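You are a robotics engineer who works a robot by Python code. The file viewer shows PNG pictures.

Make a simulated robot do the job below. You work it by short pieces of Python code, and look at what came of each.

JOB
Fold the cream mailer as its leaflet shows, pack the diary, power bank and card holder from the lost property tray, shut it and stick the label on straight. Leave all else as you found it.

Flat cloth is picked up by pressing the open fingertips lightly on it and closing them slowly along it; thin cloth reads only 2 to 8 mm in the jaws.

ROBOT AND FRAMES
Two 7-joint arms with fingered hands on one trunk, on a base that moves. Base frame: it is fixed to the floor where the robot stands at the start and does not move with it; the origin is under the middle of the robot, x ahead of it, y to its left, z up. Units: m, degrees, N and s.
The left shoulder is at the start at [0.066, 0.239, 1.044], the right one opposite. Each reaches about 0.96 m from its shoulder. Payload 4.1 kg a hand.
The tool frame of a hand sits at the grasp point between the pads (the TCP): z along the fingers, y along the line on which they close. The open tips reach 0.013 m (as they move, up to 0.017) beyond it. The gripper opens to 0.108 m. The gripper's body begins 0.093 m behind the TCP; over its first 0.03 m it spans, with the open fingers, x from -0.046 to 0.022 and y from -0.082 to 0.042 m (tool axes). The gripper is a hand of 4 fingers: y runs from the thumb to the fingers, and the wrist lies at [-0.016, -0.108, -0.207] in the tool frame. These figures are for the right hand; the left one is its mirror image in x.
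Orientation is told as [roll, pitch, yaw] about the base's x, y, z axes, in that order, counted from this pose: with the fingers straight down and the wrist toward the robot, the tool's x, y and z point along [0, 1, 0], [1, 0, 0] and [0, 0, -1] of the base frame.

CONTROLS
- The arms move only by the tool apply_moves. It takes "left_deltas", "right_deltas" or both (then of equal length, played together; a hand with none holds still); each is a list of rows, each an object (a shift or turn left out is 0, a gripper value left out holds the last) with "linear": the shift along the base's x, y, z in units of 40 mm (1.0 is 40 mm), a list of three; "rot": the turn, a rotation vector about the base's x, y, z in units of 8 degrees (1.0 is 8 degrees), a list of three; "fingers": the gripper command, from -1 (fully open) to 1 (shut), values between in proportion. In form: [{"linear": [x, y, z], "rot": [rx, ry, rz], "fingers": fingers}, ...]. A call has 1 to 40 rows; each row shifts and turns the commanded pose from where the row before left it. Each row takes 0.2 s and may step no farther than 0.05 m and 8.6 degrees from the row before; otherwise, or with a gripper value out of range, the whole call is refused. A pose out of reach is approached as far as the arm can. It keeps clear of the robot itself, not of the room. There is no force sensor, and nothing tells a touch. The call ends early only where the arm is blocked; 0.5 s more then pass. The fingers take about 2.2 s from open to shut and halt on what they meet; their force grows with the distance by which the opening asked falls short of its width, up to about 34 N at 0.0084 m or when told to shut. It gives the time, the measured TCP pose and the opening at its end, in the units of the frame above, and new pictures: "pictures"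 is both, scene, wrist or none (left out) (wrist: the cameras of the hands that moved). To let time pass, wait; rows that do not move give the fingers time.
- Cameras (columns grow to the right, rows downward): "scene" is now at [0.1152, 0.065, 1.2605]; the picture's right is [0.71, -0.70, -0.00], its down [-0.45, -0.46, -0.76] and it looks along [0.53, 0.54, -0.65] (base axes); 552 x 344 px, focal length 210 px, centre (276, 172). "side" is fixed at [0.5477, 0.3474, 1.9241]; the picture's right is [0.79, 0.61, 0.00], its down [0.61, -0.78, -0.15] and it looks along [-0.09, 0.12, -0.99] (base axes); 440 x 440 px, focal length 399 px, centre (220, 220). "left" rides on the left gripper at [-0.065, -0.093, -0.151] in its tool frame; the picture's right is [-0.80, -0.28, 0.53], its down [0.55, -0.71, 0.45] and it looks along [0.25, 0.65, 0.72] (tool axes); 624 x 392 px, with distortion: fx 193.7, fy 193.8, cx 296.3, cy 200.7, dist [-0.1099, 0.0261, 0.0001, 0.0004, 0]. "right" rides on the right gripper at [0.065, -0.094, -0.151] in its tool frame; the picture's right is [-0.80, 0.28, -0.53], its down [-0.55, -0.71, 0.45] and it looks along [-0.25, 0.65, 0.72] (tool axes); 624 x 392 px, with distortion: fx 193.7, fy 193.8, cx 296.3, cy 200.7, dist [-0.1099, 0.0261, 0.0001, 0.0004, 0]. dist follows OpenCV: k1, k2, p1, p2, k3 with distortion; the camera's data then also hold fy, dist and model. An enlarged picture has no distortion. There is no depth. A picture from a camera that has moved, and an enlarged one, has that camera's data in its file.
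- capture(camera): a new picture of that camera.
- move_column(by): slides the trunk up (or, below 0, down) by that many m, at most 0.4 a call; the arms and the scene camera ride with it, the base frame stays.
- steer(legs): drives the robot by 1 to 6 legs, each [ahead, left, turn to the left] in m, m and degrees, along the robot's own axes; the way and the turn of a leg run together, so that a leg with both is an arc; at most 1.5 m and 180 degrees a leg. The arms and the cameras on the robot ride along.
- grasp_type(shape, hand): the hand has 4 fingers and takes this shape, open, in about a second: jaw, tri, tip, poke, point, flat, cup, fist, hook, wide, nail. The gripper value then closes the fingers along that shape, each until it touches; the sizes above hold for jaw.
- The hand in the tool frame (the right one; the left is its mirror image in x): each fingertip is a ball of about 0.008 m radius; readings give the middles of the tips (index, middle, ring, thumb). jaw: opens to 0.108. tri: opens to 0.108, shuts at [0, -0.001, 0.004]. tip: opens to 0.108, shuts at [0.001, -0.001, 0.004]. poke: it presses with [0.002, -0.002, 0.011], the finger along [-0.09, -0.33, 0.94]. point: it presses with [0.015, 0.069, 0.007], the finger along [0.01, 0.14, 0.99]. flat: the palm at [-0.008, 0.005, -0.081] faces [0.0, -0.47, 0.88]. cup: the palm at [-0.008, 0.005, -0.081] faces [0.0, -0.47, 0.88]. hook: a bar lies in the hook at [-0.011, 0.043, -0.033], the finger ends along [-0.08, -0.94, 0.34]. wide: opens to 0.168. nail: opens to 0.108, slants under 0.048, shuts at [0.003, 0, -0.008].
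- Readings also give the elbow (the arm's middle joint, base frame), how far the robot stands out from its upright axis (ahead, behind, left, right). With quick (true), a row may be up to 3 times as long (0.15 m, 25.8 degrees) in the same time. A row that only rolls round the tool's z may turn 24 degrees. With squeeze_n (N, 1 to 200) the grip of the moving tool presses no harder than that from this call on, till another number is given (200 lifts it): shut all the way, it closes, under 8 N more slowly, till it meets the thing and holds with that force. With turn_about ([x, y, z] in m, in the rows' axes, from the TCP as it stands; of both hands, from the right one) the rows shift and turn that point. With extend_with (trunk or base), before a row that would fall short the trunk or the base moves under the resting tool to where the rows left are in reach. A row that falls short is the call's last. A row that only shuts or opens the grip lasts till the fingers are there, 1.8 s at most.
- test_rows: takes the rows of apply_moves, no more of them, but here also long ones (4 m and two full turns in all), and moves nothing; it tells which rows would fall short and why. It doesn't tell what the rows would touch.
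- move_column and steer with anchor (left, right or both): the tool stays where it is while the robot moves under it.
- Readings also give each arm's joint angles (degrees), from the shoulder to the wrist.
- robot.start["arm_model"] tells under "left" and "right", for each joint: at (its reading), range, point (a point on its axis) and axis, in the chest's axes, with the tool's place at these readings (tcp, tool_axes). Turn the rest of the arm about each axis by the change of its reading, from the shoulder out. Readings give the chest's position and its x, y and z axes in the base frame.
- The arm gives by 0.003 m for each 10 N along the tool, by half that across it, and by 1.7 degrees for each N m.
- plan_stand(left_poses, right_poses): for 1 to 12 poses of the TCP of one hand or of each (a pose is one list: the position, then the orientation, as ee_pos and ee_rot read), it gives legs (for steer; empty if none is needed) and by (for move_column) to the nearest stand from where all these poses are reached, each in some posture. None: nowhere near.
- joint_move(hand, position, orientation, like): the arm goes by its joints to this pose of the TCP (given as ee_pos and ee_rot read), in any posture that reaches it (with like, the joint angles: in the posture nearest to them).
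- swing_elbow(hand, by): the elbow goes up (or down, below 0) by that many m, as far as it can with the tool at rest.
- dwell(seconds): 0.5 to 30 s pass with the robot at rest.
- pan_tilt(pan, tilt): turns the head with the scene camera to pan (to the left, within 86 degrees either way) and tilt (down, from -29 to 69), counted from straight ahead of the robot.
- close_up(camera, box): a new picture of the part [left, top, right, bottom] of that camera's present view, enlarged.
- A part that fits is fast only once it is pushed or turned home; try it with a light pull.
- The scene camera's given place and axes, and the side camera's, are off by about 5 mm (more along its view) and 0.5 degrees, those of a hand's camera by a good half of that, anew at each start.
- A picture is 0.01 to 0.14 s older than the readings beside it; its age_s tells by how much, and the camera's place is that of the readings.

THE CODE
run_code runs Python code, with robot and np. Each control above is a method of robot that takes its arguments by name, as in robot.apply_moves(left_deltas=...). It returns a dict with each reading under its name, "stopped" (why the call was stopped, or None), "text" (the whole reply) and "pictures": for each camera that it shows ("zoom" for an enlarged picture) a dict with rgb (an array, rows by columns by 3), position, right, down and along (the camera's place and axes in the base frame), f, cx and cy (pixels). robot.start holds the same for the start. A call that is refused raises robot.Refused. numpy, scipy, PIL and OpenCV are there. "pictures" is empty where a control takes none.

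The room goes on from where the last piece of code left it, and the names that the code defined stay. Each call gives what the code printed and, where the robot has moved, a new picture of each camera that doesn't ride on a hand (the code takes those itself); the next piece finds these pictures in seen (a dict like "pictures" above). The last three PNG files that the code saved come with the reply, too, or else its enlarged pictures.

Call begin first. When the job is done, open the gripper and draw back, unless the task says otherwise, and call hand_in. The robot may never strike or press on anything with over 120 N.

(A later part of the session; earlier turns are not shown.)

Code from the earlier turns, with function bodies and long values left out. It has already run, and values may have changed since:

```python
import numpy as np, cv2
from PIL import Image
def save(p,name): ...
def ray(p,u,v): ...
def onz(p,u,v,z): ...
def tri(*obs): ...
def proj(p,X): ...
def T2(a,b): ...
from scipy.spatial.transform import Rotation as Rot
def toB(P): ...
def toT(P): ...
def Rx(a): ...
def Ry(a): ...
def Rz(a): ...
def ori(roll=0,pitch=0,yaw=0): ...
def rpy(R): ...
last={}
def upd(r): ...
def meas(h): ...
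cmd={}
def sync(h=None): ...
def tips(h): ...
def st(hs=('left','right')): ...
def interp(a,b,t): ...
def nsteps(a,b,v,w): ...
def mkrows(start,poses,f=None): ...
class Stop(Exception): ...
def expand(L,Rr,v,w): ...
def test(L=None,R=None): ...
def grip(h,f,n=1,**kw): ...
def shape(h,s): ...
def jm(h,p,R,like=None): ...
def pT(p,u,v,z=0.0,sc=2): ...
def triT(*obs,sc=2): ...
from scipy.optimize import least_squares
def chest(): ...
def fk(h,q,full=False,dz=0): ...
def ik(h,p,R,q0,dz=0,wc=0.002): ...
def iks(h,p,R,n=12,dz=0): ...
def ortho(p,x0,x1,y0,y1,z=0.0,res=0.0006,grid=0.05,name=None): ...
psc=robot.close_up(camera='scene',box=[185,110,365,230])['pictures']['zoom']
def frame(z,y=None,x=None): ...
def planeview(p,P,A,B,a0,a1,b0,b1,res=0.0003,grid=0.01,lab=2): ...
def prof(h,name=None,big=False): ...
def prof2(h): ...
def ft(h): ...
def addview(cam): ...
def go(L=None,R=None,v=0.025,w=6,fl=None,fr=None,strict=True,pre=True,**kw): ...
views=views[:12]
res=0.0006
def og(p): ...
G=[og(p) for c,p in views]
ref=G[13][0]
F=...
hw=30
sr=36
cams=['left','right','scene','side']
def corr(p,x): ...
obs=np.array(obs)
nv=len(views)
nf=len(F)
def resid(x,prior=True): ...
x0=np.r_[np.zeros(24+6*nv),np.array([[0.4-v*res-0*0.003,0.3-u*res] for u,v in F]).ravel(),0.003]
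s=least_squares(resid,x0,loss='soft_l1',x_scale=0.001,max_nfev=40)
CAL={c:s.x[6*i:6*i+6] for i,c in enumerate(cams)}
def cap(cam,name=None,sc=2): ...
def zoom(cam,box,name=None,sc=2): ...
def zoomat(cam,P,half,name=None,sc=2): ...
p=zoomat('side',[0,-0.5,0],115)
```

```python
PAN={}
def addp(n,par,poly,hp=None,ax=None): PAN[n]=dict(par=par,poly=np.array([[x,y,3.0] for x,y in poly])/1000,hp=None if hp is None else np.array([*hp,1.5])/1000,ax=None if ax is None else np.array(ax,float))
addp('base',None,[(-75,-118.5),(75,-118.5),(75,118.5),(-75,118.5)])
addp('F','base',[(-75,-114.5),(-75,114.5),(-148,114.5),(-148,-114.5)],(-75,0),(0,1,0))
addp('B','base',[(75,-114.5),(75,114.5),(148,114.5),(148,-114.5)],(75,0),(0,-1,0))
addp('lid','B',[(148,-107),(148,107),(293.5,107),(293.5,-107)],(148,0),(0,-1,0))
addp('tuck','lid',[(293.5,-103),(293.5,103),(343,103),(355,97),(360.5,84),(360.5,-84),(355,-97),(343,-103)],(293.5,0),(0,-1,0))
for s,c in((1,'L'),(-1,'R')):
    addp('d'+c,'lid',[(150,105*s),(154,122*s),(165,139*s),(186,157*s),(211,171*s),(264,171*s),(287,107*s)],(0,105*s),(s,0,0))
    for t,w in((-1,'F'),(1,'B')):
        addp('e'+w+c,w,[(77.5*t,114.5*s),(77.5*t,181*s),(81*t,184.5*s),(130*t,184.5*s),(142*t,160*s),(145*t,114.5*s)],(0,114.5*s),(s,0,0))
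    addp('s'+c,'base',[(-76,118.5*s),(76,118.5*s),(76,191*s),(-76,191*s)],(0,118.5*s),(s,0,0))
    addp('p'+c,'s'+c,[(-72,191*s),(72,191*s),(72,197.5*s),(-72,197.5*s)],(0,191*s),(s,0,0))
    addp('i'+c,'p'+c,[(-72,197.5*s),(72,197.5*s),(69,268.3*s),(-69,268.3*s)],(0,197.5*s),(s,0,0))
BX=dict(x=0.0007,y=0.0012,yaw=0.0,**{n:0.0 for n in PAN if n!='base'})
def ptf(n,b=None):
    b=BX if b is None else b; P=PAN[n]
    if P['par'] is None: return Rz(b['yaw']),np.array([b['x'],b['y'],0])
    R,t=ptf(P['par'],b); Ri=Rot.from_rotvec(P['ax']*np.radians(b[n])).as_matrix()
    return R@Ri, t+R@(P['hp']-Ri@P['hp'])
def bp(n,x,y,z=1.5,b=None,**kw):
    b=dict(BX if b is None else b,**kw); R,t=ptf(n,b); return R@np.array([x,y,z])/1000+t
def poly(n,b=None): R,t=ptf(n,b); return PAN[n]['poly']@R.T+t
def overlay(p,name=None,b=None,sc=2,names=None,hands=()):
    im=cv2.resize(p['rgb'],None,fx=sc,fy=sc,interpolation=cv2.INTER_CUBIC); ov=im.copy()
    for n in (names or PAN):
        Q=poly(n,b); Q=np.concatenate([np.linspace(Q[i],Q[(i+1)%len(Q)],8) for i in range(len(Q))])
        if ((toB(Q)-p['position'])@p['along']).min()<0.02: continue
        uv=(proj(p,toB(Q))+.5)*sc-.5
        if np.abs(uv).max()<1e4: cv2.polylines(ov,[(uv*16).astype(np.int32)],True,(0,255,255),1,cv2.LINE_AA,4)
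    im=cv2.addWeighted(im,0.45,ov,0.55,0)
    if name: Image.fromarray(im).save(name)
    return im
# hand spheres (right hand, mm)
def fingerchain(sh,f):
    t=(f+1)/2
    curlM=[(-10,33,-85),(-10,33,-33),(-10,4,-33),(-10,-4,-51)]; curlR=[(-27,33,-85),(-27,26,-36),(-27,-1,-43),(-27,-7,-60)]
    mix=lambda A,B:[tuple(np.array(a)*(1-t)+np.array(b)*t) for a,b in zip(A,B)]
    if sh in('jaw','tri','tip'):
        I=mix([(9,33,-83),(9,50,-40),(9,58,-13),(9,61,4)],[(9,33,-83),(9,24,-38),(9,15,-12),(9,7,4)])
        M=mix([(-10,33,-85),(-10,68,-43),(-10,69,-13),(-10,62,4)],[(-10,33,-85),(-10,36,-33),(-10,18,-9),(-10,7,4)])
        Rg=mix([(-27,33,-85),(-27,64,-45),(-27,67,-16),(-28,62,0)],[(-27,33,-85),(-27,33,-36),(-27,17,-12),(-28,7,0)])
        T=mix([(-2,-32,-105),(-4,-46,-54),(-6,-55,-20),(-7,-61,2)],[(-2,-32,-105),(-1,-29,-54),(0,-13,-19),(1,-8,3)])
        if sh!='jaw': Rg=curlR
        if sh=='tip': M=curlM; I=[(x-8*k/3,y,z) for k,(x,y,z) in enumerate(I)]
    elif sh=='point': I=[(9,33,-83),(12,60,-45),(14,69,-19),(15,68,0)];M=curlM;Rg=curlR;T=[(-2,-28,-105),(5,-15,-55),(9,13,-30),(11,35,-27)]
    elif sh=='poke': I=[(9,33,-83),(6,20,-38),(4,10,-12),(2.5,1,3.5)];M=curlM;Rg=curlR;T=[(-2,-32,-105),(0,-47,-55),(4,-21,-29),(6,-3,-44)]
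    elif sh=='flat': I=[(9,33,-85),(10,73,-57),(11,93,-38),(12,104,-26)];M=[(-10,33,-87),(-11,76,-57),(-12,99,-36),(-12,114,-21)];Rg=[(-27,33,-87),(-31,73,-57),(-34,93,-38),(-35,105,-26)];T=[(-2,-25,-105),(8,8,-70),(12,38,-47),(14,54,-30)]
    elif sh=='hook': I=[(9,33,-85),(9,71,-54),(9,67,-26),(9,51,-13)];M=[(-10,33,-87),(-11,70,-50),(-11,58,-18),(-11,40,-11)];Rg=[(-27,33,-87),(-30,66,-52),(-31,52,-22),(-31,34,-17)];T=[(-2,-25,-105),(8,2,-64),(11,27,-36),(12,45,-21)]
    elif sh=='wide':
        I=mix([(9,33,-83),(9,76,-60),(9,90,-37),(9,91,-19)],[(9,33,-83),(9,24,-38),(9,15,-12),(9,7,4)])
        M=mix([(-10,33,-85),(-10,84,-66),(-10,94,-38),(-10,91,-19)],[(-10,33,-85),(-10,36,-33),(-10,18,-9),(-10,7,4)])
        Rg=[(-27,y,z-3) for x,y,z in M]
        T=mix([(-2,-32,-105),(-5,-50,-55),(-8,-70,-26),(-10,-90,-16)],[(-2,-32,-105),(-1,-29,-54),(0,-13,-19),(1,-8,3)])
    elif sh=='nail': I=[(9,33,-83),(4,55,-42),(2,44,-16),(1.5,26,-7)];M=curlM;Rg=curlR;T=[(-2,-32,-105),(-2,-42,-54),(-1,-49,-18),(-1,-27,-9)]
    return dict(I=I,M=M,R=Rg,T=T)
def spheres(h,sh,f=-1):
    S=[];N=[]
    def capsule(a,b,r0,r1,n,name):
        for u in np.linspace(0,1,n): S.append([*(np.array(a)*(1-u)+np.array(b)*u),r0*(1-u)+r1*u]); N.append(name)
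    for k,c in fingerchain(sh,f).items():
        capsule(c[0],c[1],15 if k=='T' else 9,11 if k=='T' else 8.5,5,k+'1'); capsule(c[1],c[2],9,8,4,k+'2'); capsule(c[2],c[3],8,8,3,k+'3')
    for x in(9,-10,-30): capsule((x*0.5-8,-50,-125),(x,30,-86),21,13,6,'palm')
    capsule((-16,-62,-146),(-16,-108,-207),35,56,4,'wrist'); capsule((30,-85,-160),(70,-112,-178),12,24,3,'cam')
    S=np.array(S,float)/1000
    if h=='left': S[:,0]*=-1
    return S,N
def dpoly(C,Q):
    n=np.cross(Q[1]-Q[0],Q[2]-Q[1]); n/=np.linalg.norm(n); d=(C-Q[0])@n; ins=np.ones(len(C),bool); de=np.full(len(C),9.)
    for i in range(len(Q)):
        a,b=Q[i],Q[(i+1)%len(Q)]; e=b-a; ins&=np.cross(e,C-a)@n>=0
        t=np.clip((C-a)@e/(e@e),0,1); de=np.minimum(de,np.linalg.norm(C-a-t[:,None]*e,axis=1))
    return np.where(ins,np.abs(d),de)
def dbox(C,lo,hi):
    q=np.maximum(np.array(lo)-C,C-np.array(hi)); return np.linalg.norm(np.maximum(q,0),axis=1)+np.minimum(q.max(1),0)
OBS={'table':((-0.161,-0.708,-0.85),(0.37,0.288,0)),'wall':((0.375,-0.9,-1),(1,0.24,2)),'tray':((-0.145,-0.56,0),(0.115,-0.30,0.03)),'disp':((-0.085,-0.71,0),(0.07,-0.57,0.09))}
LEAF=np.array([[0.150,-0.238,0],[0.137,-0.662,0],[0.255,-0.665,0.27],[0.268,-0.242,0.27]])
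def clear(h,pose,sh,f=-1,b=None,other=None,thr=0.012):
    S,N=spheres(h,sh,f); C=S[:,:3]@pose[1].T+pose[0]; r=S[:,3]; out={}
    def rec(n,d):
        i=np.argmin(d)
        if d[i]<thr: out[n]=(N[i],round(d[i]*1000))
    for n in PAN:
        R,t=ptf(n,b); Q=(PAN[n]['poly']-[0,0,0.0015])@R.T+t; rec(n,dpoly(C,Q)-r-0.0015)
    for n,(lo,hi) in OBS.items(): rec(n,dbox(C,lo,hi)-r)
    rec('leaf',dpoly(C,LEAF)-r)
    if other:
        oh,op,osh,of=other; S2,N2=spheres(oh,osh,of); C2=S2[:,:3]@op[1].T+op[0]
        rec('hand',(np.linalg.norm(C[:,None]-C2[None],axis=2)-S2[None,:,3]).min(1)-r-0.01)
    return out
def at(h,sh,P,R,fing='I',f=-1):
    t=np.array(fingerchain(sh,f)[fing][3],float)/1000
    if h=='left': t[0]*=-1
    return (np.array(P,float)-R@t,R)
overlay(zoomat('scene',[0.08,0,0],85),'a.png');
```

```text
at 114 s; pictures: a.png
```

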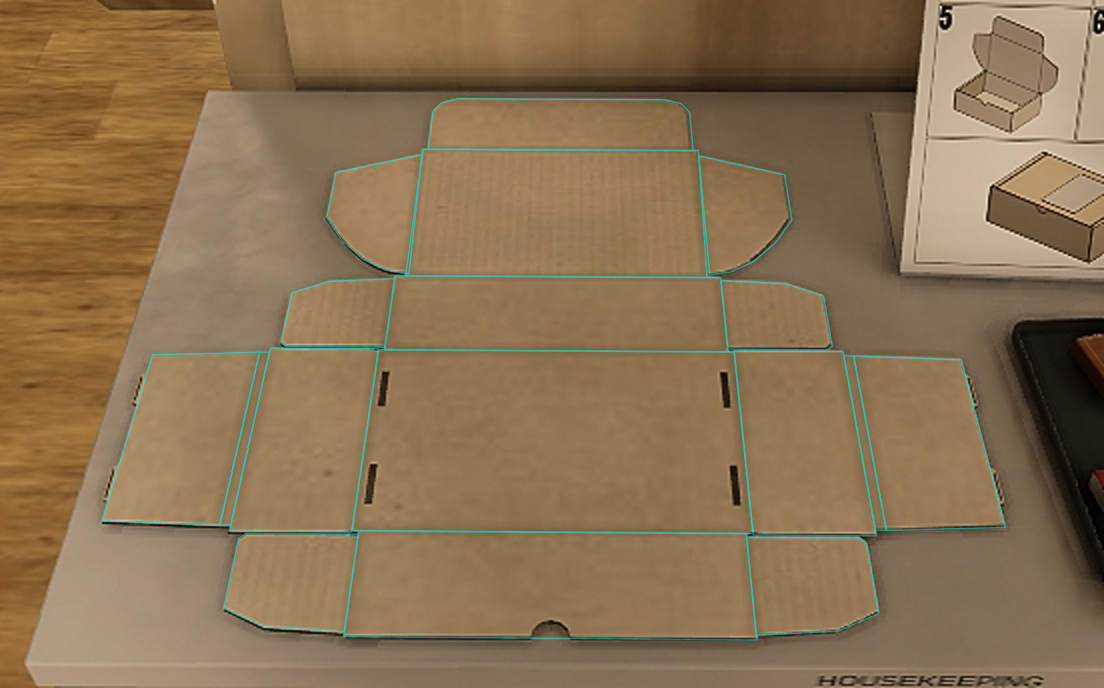

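```python
r=upd(robot.steer(legs=[[0.05,0.14,0]])); print(r['stopped'],last['robot x, y, heading'])
r=upd(robot.move_column(by=-0.05))
r=upd(robot.swing_elbow(hand='left',by=-0.18)); r=upd(robot.swing_elbow(hand='right',by=-0.08)); sync(); st()
print(toT(last['left_elbow']),toT(last['right_elbow']),toT(last['chest position']))
test(R=[([0.075,0.0,0.1],ori(0,0,60)),([0.075,0.0,0.012],None),([0.005,0.2,0.012],None)]);
```

```text
None [-0.2637, 0.6987, 15.4]
left pos [-69.7382 441.7185 201.2   ] rpy [-0.1  0.1 -0. ] err [0. 0. 0.] [0. 0. 0.] w 0.1078 jaw J [72.0, 85.2, -68.4, 114.7, -111.5, 60.2, -125.6]
right pos [ -67.4755 -157.5625  198.9   ] rpy [0.1 0.2 0.3] err [0. 0. 0.] [0. 0. 0.] w 0.1039 jaw J [69.6, 82.5, -64.1, 116.0, -113.5, 64.3, -123.0]
[-0.3939  0.7075  0.4675] [-0.3737 -0.4403  0.4576] [-0.6423  0.1308  0.3906]
right hand would fall short: row 2, 3, 4, 5 (row 2: joint 7 at its end (1 is at the shoulder); short by 0.094 m and 24.0 degrees; another posture of the arm reaches the last pose; with extend_with the robot looks for a place from which the rows are in reach)
right fingertips at the last pose, as now bent (base frame): [[0.356, 0.996, 0.859], [0.374, 0.992, 0.859], [0.391, 0.988, 0.863], [0.34, 0.874, 0.86]]
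at 120 s; pictures: scene, side
```

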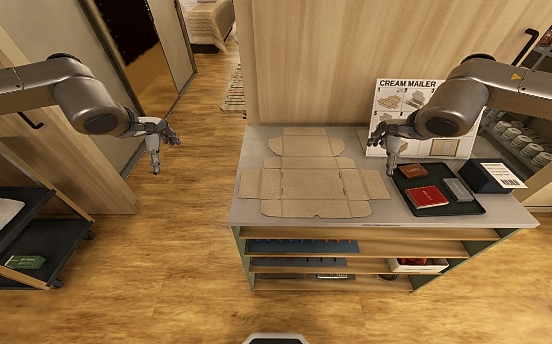

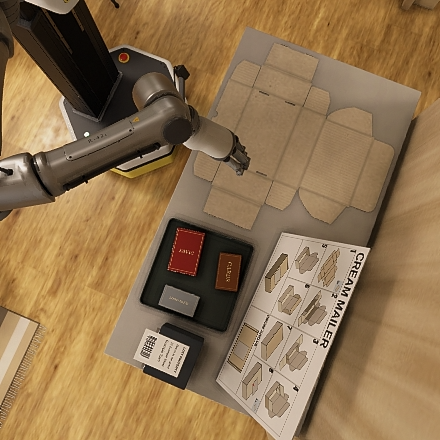

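```python
def track(h,poses,q0=None,pr=True,dz=0):
    q=np.array(last[h+'_joint angles'] if q0 is None else q0,float); a=fk(h,q,dz=dz); out=[]
    for P in poses:
        k=nsteps(a,P,0.1,20); mm=99;ee=0
        for j in range(k):
            b=interp(a,P,(j+1)/k); q,e,m=ik(h,b[0],b[1],q,dz=dz); mm=min(mm,m); ee=max(ee,e)
        a=P; out.append(q)
        if pr: print(P[0].round(3),rpy(P[1]).round(0),q.round(0),'minmargin',round(mm),'err',round(ee,3),'elb',fk(h,q,True,dz)[2][3].round(2))
    return out
for P,R in [([0.0,0.15,0.02],ori(0,0,0)),([0.0,0.15,0.02],ori(0,0,45)),([0.0,0.15,0.02],ori(0,0,90)),([-0.05,0.15,0.02],ori(0,-35,90)),([-0.2,0.15,0.02],ori(0,-45,10))]:
    print(P,rpy(R).round()); iks('right',P,R,14)
```

```text
[0.0, 0.15, 0.02] [0. 0. 0.]
[ 63.  27. -81. 100.  28. -81.  92.] margin 34 elbow [-0.21 -0.19  0.25]
[  84.   28.  -92.   85. -131.   64.  -90.] margin 33 elbow [-0.17 -0.15  0.38]
[  94.   27. -119.  102.   41.  -57.  124.] margin 28 elbow [-0.17 -0.13  0.43]
[0.0, 0.15, 0.02] [ 0.  0. 45.]
[ 46.  25. -54.  99.  38. -67.  25.] margin 45 elbow [-0.27 -0.21  0.16]
[ 63.  36. -80. 100.  43. -50.  45.] margin 44 elbow [-0.22 -0.24  0.27]
[  79.   36.  -92.   80. -108.   33. -153.] margin 19 elbow [-0.19 -0.21  0.37]
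[ 109.   19. -138.   80. -116.    1. -103.] margin 9 elbow [-0.18 -0.06  0.51]
[ 102.   27. -139.   87.  -20.   -8.  151.] margin 8 elbow [-0.18 -0.13  0.48]
[  38.   11.  -18.   84. -147.   78.  167.] margin 5 elbow [-0.3  -0.14  0.11]
[0.0, 0.15, 0.02] [ 0.  0. 90.]
[ 73.  34. -81.  86. 100. -44. -33.] margin 57 elbow [-0.19 -0.21  0.33]
[ 68.  31. -78.  62. -65.  50. 118.] margin 54 elbow [-0.2  -0.2   0.29]
[ 52.  23. -46.  85.  74. -72. -35.] margin 43 elbow [-0.24 -0.18  0.19]
[  87.   31. -119.   70.  -15.   31.   94.] margin 28 elbow [-0.18 -0.18  0.4 ]
[  42.   -5.   -8.   80.   40. -101.  -54.] margin 14 elbow [-0.3  -0.04  0.12]
[ 106.   14. -141.   66. -150.  -35. -102.] margin 6 elbow [-0.18 -0.04  0.49]
[ 104.  -23.  142.   61.  -68.  -78. -117.] margin 0 elbow [-0.25  0.14  0.4 ]
[-0.05, 0.15, 0.02] [  0. -35.  90.]
[ 45.  36. -65.  72. -37.  44.  82.] margin 59 elbow [-0.28 -0.27  0.18]
[ 37.  28. -44.  69. -61.  55.  93.] margin 51 elbow [-0.31 -0.24  0.13]
[ 33.  25. -31.  92.  97. -60. -59.] margin 48 elbow [-0.33 -0.23  0.11]
[  64.   43. -100.   84.   16.   32.   47.] margin 47 elbow [-0.23 -0.28  0.29]
[  85.   35. -118.   72. -141.  -44. -134.] margin 23 elbow [-0.18 -0.2   0.39]
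[  95.  -17.  142.   71.  -43. -106. -136.] margin 5 elbow [-0.23  0.09  0.36]
[ 92. -23. 147.  88. 136. 112.  26.] margin 0 elbow [-0.25  0.12  0.33]
[-0.2, 0.15, 0.02] [  0. -45.  10.]
[  0.  17. -65. 113. -69. -59.  77.] margin 31 elbow [-0.56 -0.2   0.02]
[   7.   23.  -60.  133.  129.   69. -121.] margin 11 elbow [-0.51 -0.23  0.03]
[ -39.  -22.  -25.  113. -130.    9.  101.] margin 1 elbow [-0.75  0.06  0.09]
at 120 s; pictures: none, as the robot has not moved
```

```python
QB=np.array([63,40,-80,100,35,-65,70.])
def repose(h,P,R,q0=QB):
    q,e,m=ik(h,np.array(P,float),R,np.array(q0,float),wc=0.0005); print(q.round(),round(e,4),round(m))
    return jm(h,P,R,like=q)
go(L=([-0.15,0.46,0.27],ori()),R=([-0.15,-0.16,0.27],ori()))
repose('right',[-0.08,-0.08,0.25],ori(0,0,40)); repose('left',[-0.08,0.40,0.25],ori(0,0,-40)); sync(); st()
test(R=[([0.075,0.0,0.1],ori(0,0,45)),([0.075,0.0,0.015],None),([0.005,0.2,0.015],None)]);
```

```text
[ 60.  76. -49. 132.  75. -63.  33.] 0.0 12
[ 54.  82. -43. 129.  83. -60.  22.] 0.0 15
left pos [-81.0104 400.3258 249.6   ] rpy [ -0.1  -0.1 -39.9] err [0. 0. 0.] [0. 0. 0.] w 0.1078 jaw J [51.1, 81.1, -40.9, 130.0, 81.0, -60.6, 23.0]
right pos [-80.0817 -78.7576 249.8   ] rpy [ 0.  -0.1 40.2] err [0. 0. 0.] [0. 0. 0.] w 0.1039 jaw J [58.5, 76.6, -48.6, 133.0, 74.5, -62.2, 33.1]
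every row is in reach
right fingertips at the last pose, as now bent (base frame): [[0.372, 0.99, 0.861], [0.389, 0.982, 0.861], [0.404, 0.973, 0.865], [0.325, 0.877, 0.863]]
at 131 s; pictures: scene, side
```

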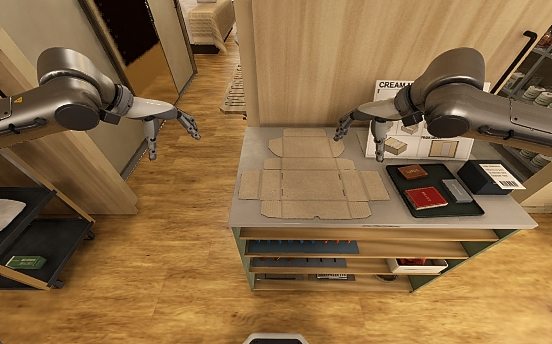

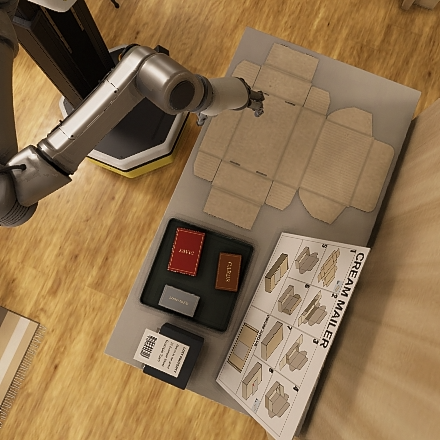

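```python
go(R=[([0.07,0.0,0.1],ori(0,-0.9,45)),([0.07,0.0,0.025],None)])
go(R=([0.07,0.0,0.012],None),v=0.004); st(['right']); print(tips('right')*1000)
go(R=([0.056,0.04,0.012],None),v=0.006); st(['right'])
overlay(zoomat('scene',[0.05,0.05,0],90),'a.png',b=dict(BX,x=-0.013,y=0.041));
```

```text
right pos [70.2217 -1.5465 14.3   ] rpy [ 0.  -1.1 44.8] err [ 0.2 -1.5  2.3] [ 0.1 -0.1 -0.2] w 0.1039 jaw J [53.0, 44.6, -62.9, 92.3, 58.5, -46.4, 14.3]
[[107.5577  47.6498  11.8736]
 [121.733   35.3725  11.5006]
 [133.6581  22.6928  15.2922]
 [ 31.9056 -49.4612  11.1293]]
right pos [56.8546 37.5869 15.1   ] rpy [-0.2 -1.  44.7] err [ 0.9 -2.4  3.1] [-0.1 -0.2 -0.3] w 0.1027 jaw J [52.8, 41.5, -63.2, 94.5, 52.9, -49.0, 20.2]
at 138 s; pictures: scene, side, a.png
```

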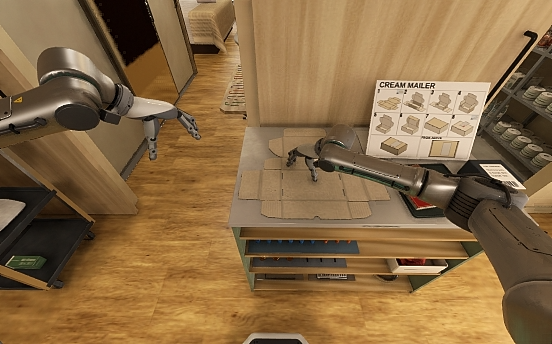

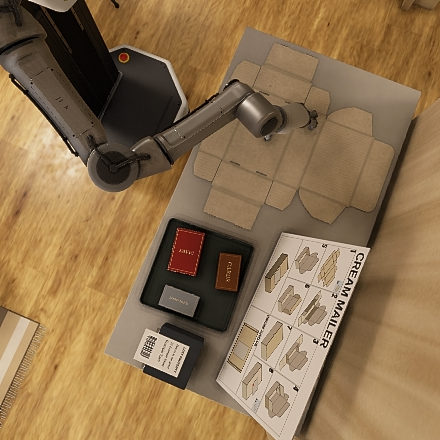

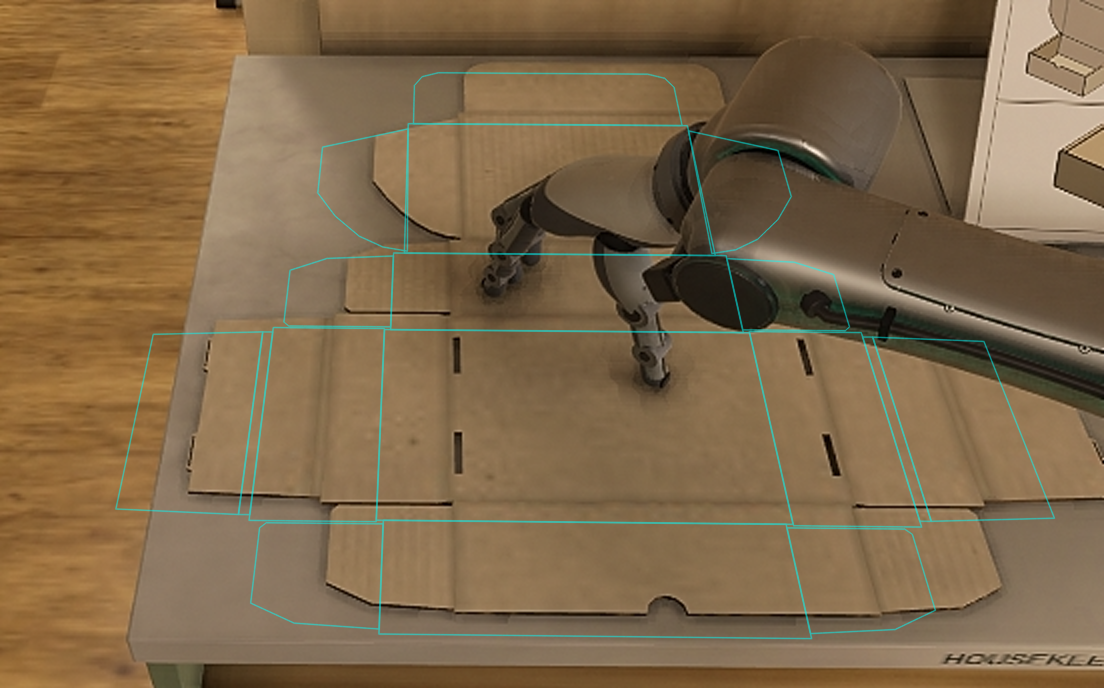

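```python
go(R=([0.056,0.04,0.07],None),v=0.015)
shape('right','flat'); print(ft('right'))
Rh=ori(0,0,45)
go(R=at('right','flat',[0.06,0.0,0.05],Rh,'M'))
go(R=at('right','flat',[0.06,0.0,0.016],Rh,'M'),v=0.01)
for z in (0.011,0.008,0.005):
    go(R=at('right','flat',[0.06,0.0,z],Rh,'M'),v=0.004); print((meas('right')[0]-cmd['right'][0])*1000,tips('right')[:,2]*1000,ft('right')[:,1:].ravel())
go(R=at('right','flat',[0.053,0.02,z],Rh,'M'),v=0.005); st(['right']); print(tips('right')*1000)
overlay(zoomat('scene',[0.05,0.05,0],90),'a.png');
```

```text
[[ 13.4 103.2 -24.8]
 [-10.4 112.2 -17.7]
 [-34.1  99.7 -20.2]
 [ 13.2  50.  -24.6]]
[ 0.2462 -1.3983 -0.1   ] [15.6379 10.8995 15.734  19.5155] [103.7 -26.1 114.7 -21.4 104.8 -26.2  52.8 -29.8]
[ 0.1389 -0.6443  1.2   ] [14.3  9.6 14.4 18. ] [103.7 -26.1 114.7 -21.4 104.8 -26.2  52.8 -29.8]
[-0.3361 -0.1018  1.3   ] [11.7618  9.1037 11.8657 15.2841] [103.7 -26.1 115.7 -23.4 104.8 -26.2  52.8 -29.8]
right pos [-35.1926 -53.2715 -13.4   ] rpy [ 0.1 -0.6 44.5] err [ 0.9 -1.1  2.6] [ 0.5 -0.4 -0.5] w 0.0 flat J [39.5, 55.6, -60.9, 111.1, 47.4, -45.9, 22.3]
[[29.4925 28.4568 13.8071]
 [56.0085 17.6494 10.2798]
 [63.9206 -5.0084 13.8349]
 [-7.7443 -6.3221 16.9762]]
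at 147 s; pictures: scene, side, a.png
```

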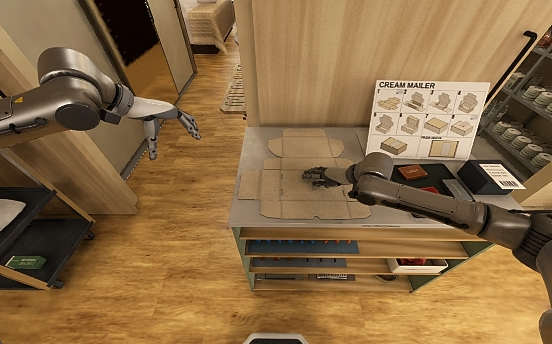

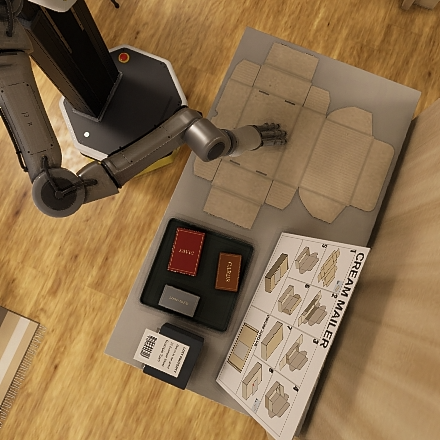

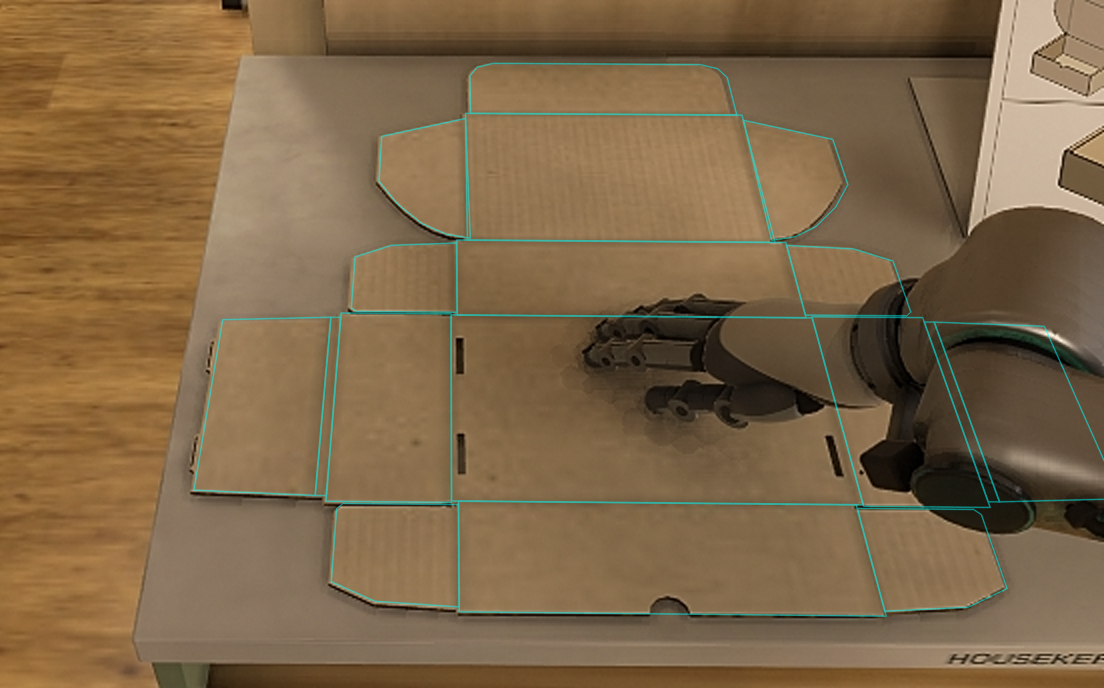

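```python
go(R=at('right','flat',[0.04,0.0,0.09],Rh,'M'),v=0.015)
shape('right','poke'); shape('left','poke')
Rr=ori(0,0,25); Rl=ori(0,0,-25)
pr_=at('right','poke',[0.09,-0.198,0.008],Rr); pl_=at('left','poke',[0.09,0.2,0.008],Rl)
print(clear('right',pr_,'poke',thr=0.04),clear('left',pl_,'poke',thr=0.04))
go(L=at('left','poke',[0.09,0.2,0.06],Rl),R=at('right','poke',[0.09,-0.198,0.06],Rr))
go(L=at('left','poke',[0.09,0.2,0.016],Rl),R=at('right','poke',[0.09,-0.198,0.016],Rr),v=0.01)
for z in (0.011,0.009,0.007):
    go(L=at('left','poke',[0.09,0.2,z],Rl),R=at('right','poke',[0.09,-0.198,z],Rr),v=0.004); print(z,tips('left')[0]*1000,tips('right')[0]*1000,ft('left')[0],ft('right')[0])
zoomat('left',tips('left')[0],60,'a.png');zoomat('right',tips('right')[0],60,'b.png');
```

```text
{'eBR': ('I3', 7), 'sR': ('I3', 7), 'pR': ('I3', 9), 'iR': ('I3', 9), 'table': ('I3', 0), 'leaf': ('R2', 39)} {'eBL': ('I3', 6), 'sL': ('I3', 7), 'pL': ('I3', 9), 'iL': ('I3', 9), 'table': ('I3', 0)}
0.011 [ 92.3414 199.978   13.8898] [  88.8157 -198.3614    9.8993] [-1.9  0.1  2.9] [3.  0.2 3.8]
0.009 [ 90.7307 202.0698   9.7898] [  88.4479 -198.5729    9.0993] [-1.9  0.1  2.9] [3.  0.2 3.8]
0.007 [ 89.3822 199.7398   8.8899] [  88.4462 -198.9824    7.3997] [-1.9  0.1  2.9] [3.  0.2 3.8]
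at 159 s; pictures: scene, side, a.png, b.png
```

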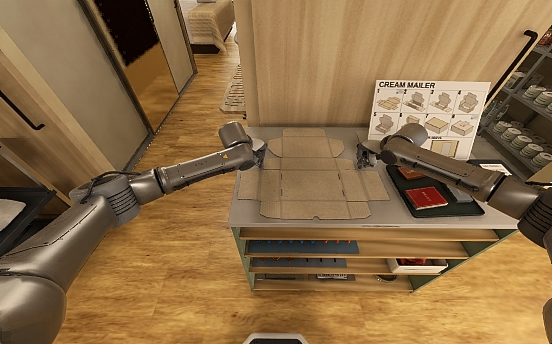

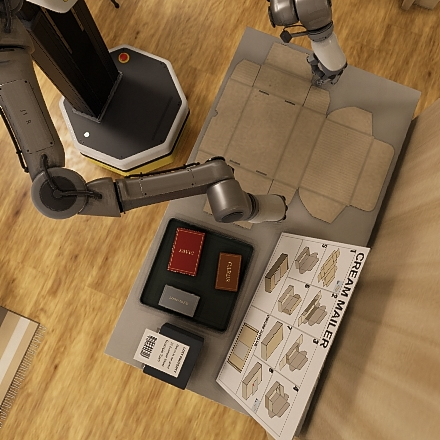

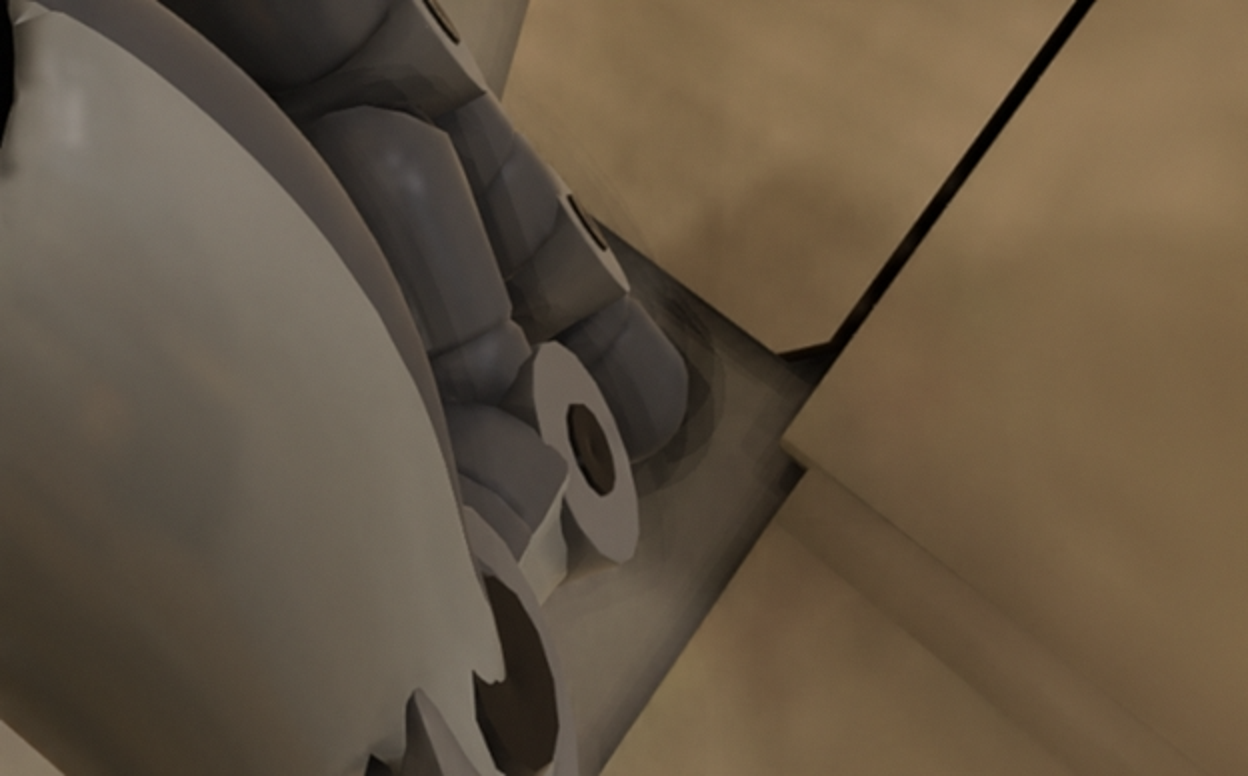

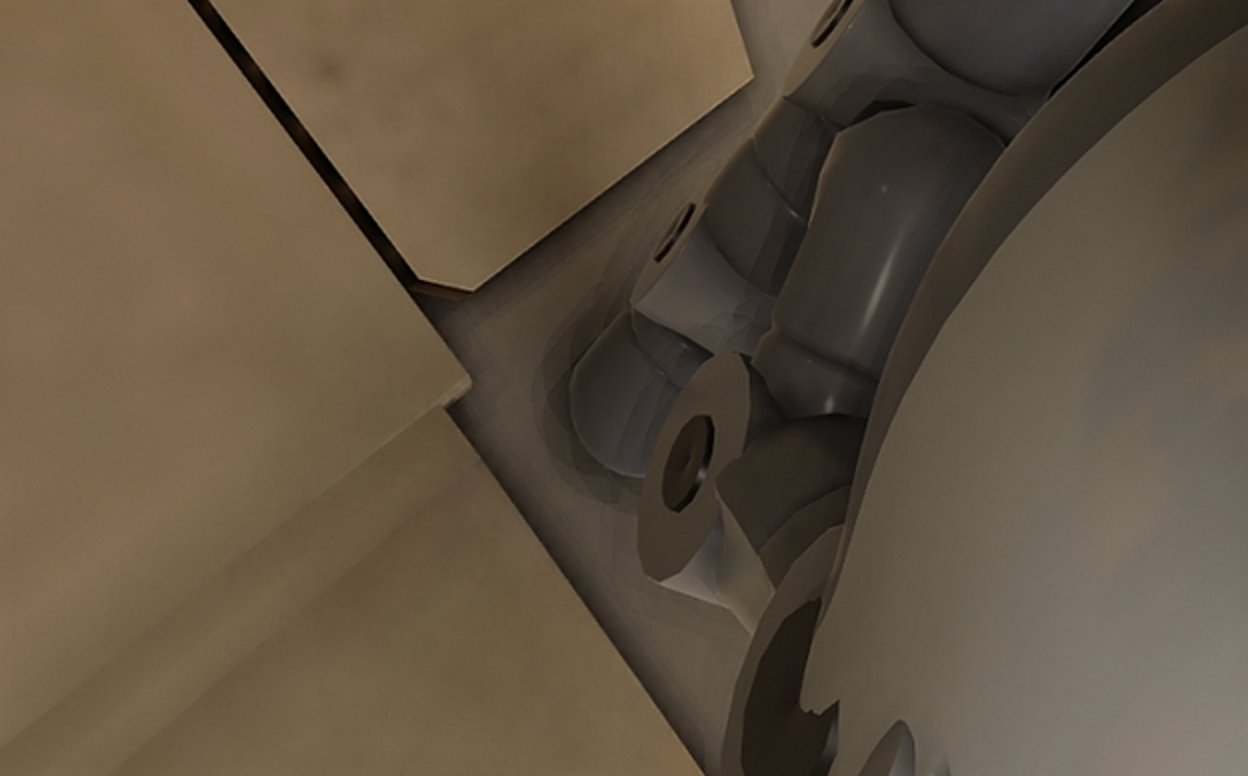

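```python
def sh(h,d): return (cmd[h][0]+np.array(d,float),cmd[h][1])
go(L=sh('left',[0,-0.003,-0.001]),R=sh('right',[0,0.004,0]),v=0.004)
go(L=sh('left',[-0.03,0,0]),R=sh('right',[-0.03,0,0]),v=0.004); print(tips('left')[0]*1000,tips('right')[0]*1000)
overlay(zoomat('scene',[0.05,0.05,0],90),'a.png',b=dict(BX,x=-0.021));
```

```text
[ 63.0939 197.0891   6.7816] [  57.0241 -196.2046    7.4063]
at 161 s; pictures: scene, side, a.png
```

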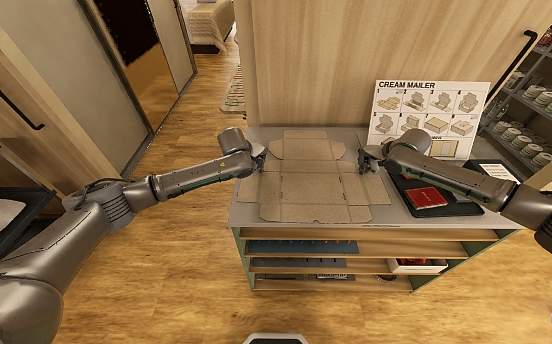

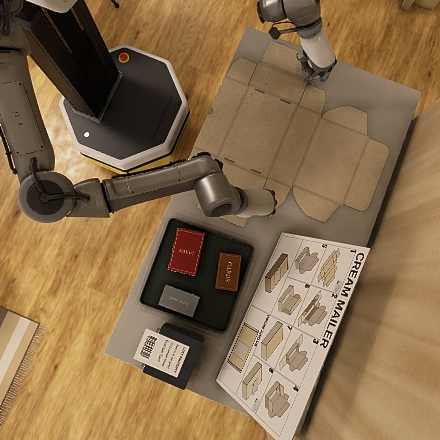

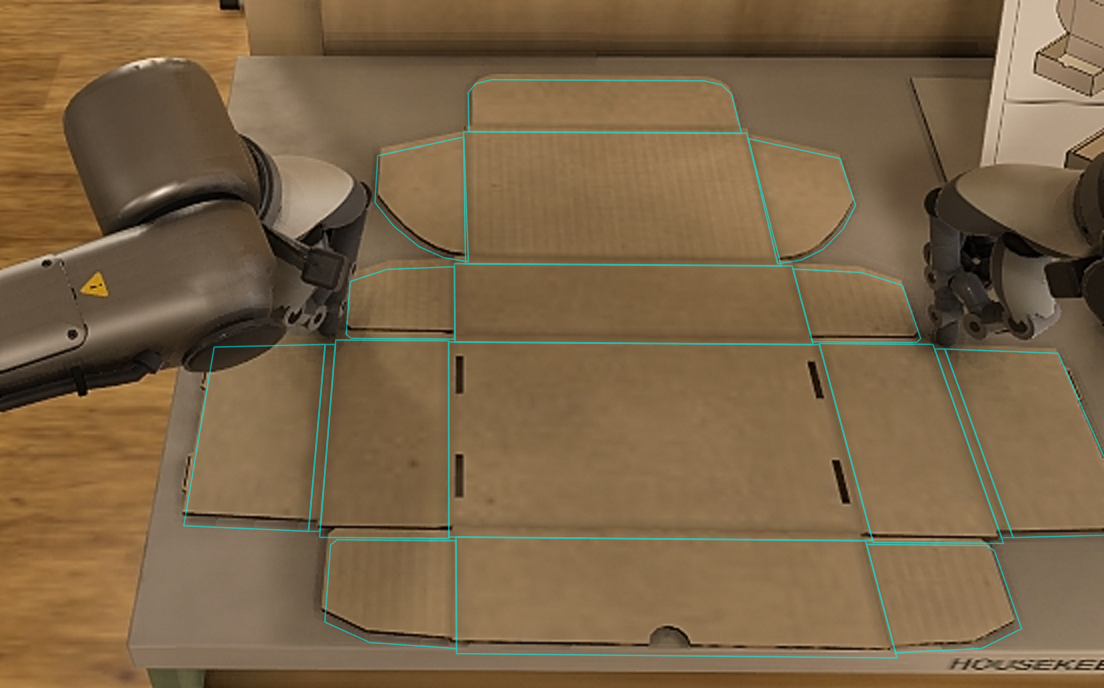

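```python
go(L=sh('left',[-0.027,0.092,0.001]),R=sh('right',[-0.027,0.092,0]),v=0.006); print(tips('left')[0]*1000,tips('right')[0]*1000)
overlay(zoomat('scene',[0.02,0.1,0],95),'a.png',b=dict(BX,x=-0.044,y=0.09));
```

```text
[ 36.6278 289.2126   8.1746] [  33.518  -105.2878    9.7949]
at 165 s; pictures: scene, side, a.png
```

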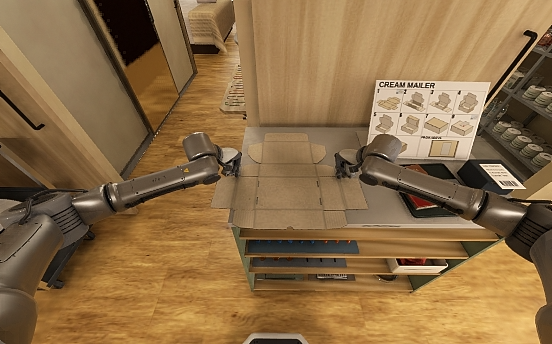

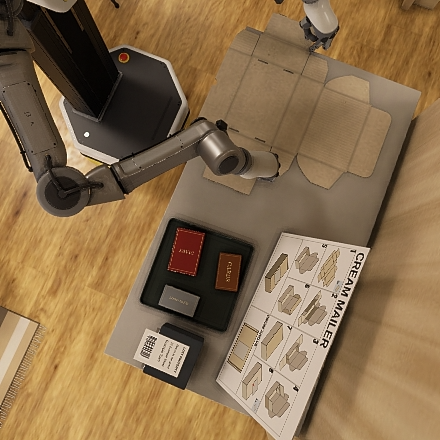

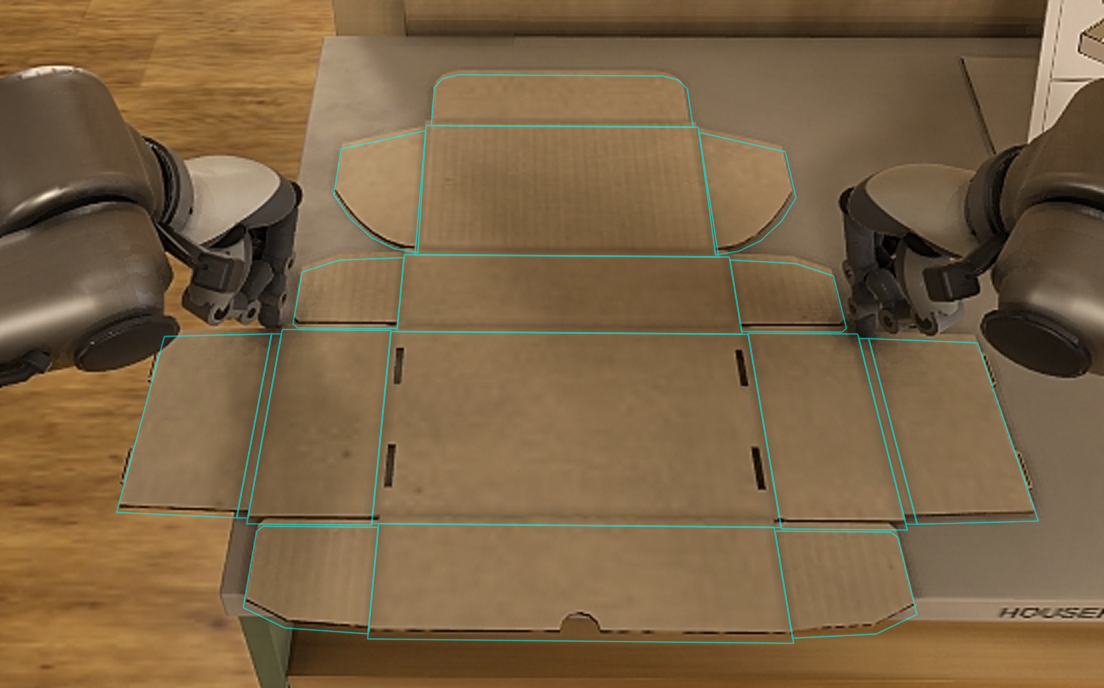

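```python
go(L=sh('left',[-0.025,0.108,-0.003]),R=sh('right',[-0.025,0.108,-0.001]),v=0.006); print(tips('left')[0]*1000,tips('right')[0]*1000)
go(L=sh('left',[0.006,0.006,0.0]),R=sh('right',[0.006,-0.006,0.0]),v=0.006)
go(L=sh('left',[0.0,0.03,0.09]),R=sh('right',[0.0,-0.03,0.09]),v=0.015)
BX.update(x=-0.066,y=0.198)
p=zoomat('scene',[0.0,0.2,0],100); overlay(p,'a.png'); ortho(p,-0.24,0.32,-0.09,0.49,0.003,grid=0.02,name='b.png');
```

```text
[  9.3485 396.905    6.6819] [11.1933  4.5798 10.9887]
at 174 s; pictures: scene, side, a.png, b.png
```

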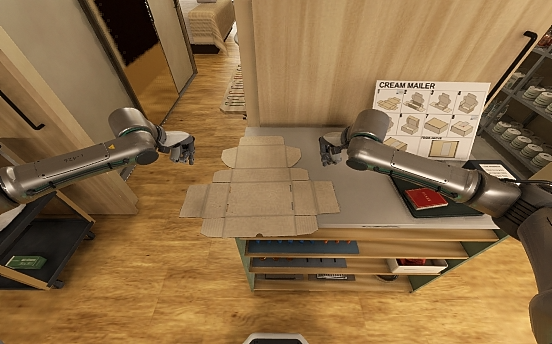

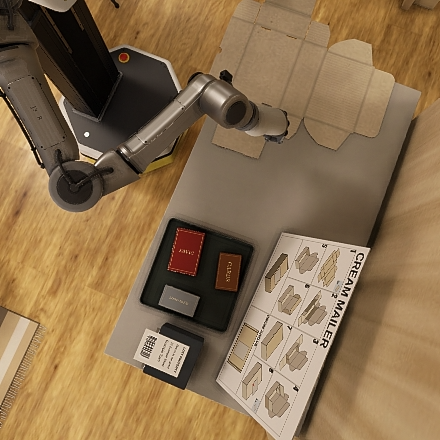

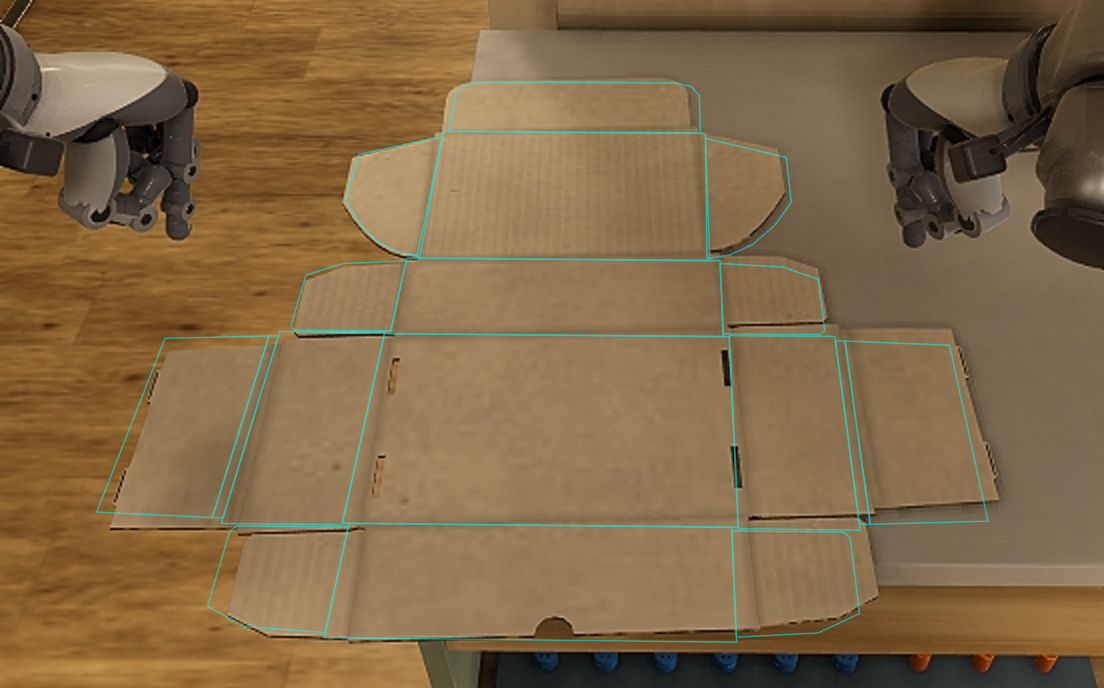

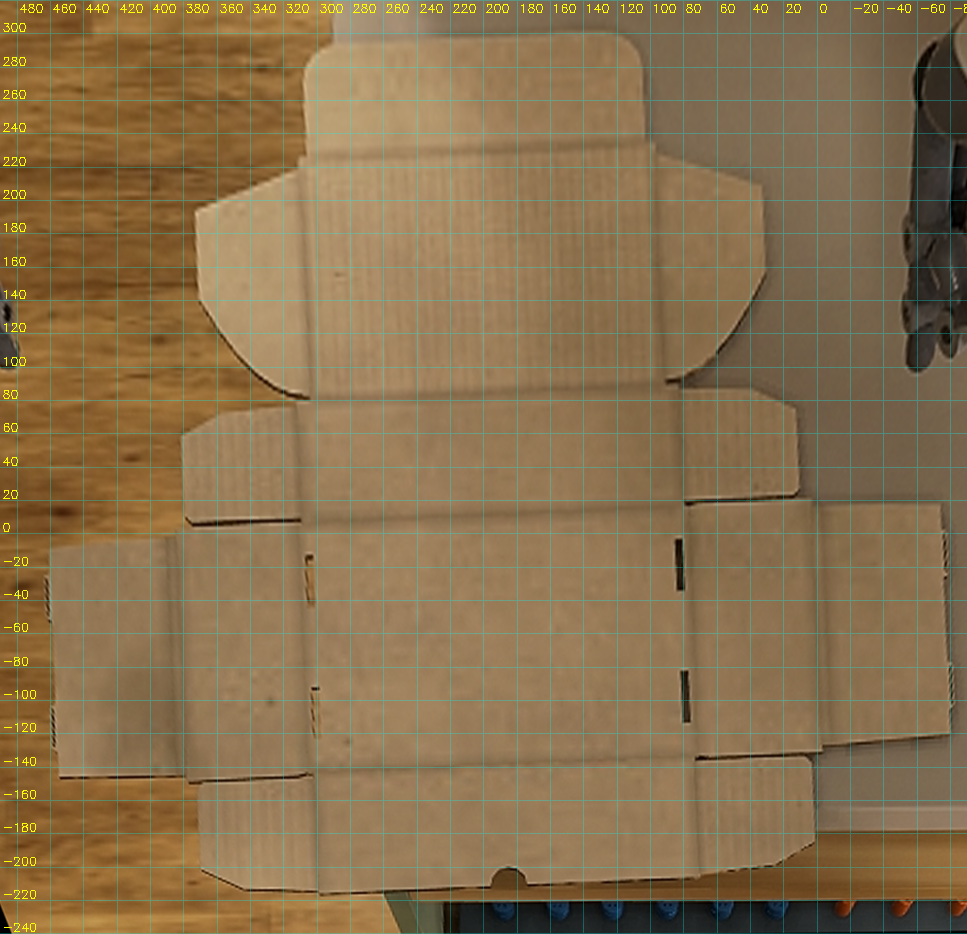

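```python
BX.update(x=-0.063,y=0.1914,yaw=2.3)
def bori(roll=0,pitch=0,yaw=0): return ori(roll,pitch,yaw+BX['yaw'])
hold=(bp('base',10,-15,12),bori(0,-0.9,80))
print('hold',clear('right',hold,'jaw',b=dict(BX,F=130),thr=0.02))
def fpath(th,r=55,y0=30,off=9.5):
    P=bp('F',-(75+r),y0,1.5-off,F=th); pit=np.interp(th,[0,60,130],[-70,-45,-20])
    return at('left','point',P,bori(0,pit,-35))
for th in (-15,0,20,40,60,90,110,130):
    print(th,clear('left',fpath(th),'point',b=dict(BX,F=max(th,0)),other=('right',hold,'jaw',-1)))
st0=fpath(-22); pre=(st0[0]+[-0.06,0.02,0.0],st0[1]); pre2=(pre[0]+[0,0.05,0.12],bori(0,-50,-35))
track('left',[pre2,pre,st0,fpath(0),fpath(60),fpath(130)]); track('right',[hold]);
```

```text
hold {'base': ('I3', -2), 'B': ('R3', 20), 'table': ('I3', 1)}
-15 {'F': ('I2', 6)}
0 {'F': ('I2', -7)}
20 {'F': ('I2', -5)}
40 {'F': ('I2', -2)}
60 {'F': ('I3', 0)}
90 {'F': ('I3', 0)}
110 {'F': ('I3', 0)}
130 {'F': ('I3', 0)}
[-0.258  0.312  0.028] [  0. -50. -33.] [  -1.   68.  -59.  120. -101.  -37.  141.] minmargin 19 err 0.0 elb [-0.57  0.71  0.23]
[-0.258  0.262 -0.092] [  0. -70. -33.] [  18.   46.  -92.   83. -112.  -78.  155.] minmargin 17 err 0.0 elb [-0.46  0.62  0.13]
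[-0.198  0.242 -0.092] [  0. -70. -33.] [  23.   43.  -92.   78. -109.  -75.  157.] minmargin 15 err 0.0 elb [-0.43  0.6   0.13]
[-0.206  0.241 -0.072] [  0. -70. -33.] [  23.   45.  -91.   83. -108.  -74.  154.] minmargin 18 err 0.0 elb [-0.43  0.61  0.13]
[-0.207  0.256 -0.004] [  0. -45. -33.] [  8.  57. -64. 115. -83. -33. 123.] minmargin 28 err 0.0 elb [-0.52  0.67  0.17]
[-0.157  0.267  0.026] [ -0. -20. -33.] [ 31.  63. -77. 130. -16. -45.  79.] minmargin 14 err 0.0 elb [-0.41  0.68  0.24]
[-0.052  0.177  0.012] [-0. -1. 82.] [ 57.  32. -67.  99.  71. -52. -11.] minmargin 32 err 0.0 elb [-0.23 -0.23  0.24]
at 174 s; pictures: none, as the robot has not moved
```

```python
shape('right','jaw'); shape('left','point')
go(R=[(hold[0]+[0,-0.05,0.1],hold[1]),(hold[0]+[0,0,0.015],hold[1])])
go(R=hold,v=0.004)
def fpath(th,r=None,y0=30,off=9.5):
    r=np.interp(th,[0,60],[62,55]) if r is None else r
    P=bp('F',-(75+r),y0,1.5-off,F=th); pit=np.interp(th,[0,60,130],[-70,-45,-20])
    return at('left','point',P,bori(0,pit,-35))
st0=fpath(-20); pre=(st0[0]+[-0.06,0.03,0.0],st0[1]); pre2=(pre[0]+[0,0.05,0.14],bori(0,-50,-35))
go(L=[pre2,pre]); go(L=st0,v=0.012); st(); print(tips('left')*1000)
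overlay(zoomat('scene',[-0.1,0.2,0],100),'a.png'); cap('left','b.png');
```

```text
left pos [-204.3665  240.6473  -89.7   ] rpy [ -0.2 -69.7 -32.3] err [ 1.2 -0.7  2.8] [0.1 0.3 0.2] w 0.0 point J [-20.1, 10.2, -25.3, 86.9, -15.3, 43.6, 15.9]
right pos [-53.5362 175.0919  14.7   ] rpy [ 0.  -1.2 82.1] err [-1.1 -1.7  2.7] [ 0.3 -0.  -0.2] w 0.1052 jaw J [57.5, 32.8, -67.8, 99.8, 70.6, -51.3, -9.5]
[[-192.9079  215.8967  -25.885 ]
 [-248.4849  281.9208  -74.9975]
 [-246.4437  299.3517  -75.4956]
 [-223.824   239.2271  -47.5387]]
at 186 s; pictures: scene, side, a.png, b.png
```

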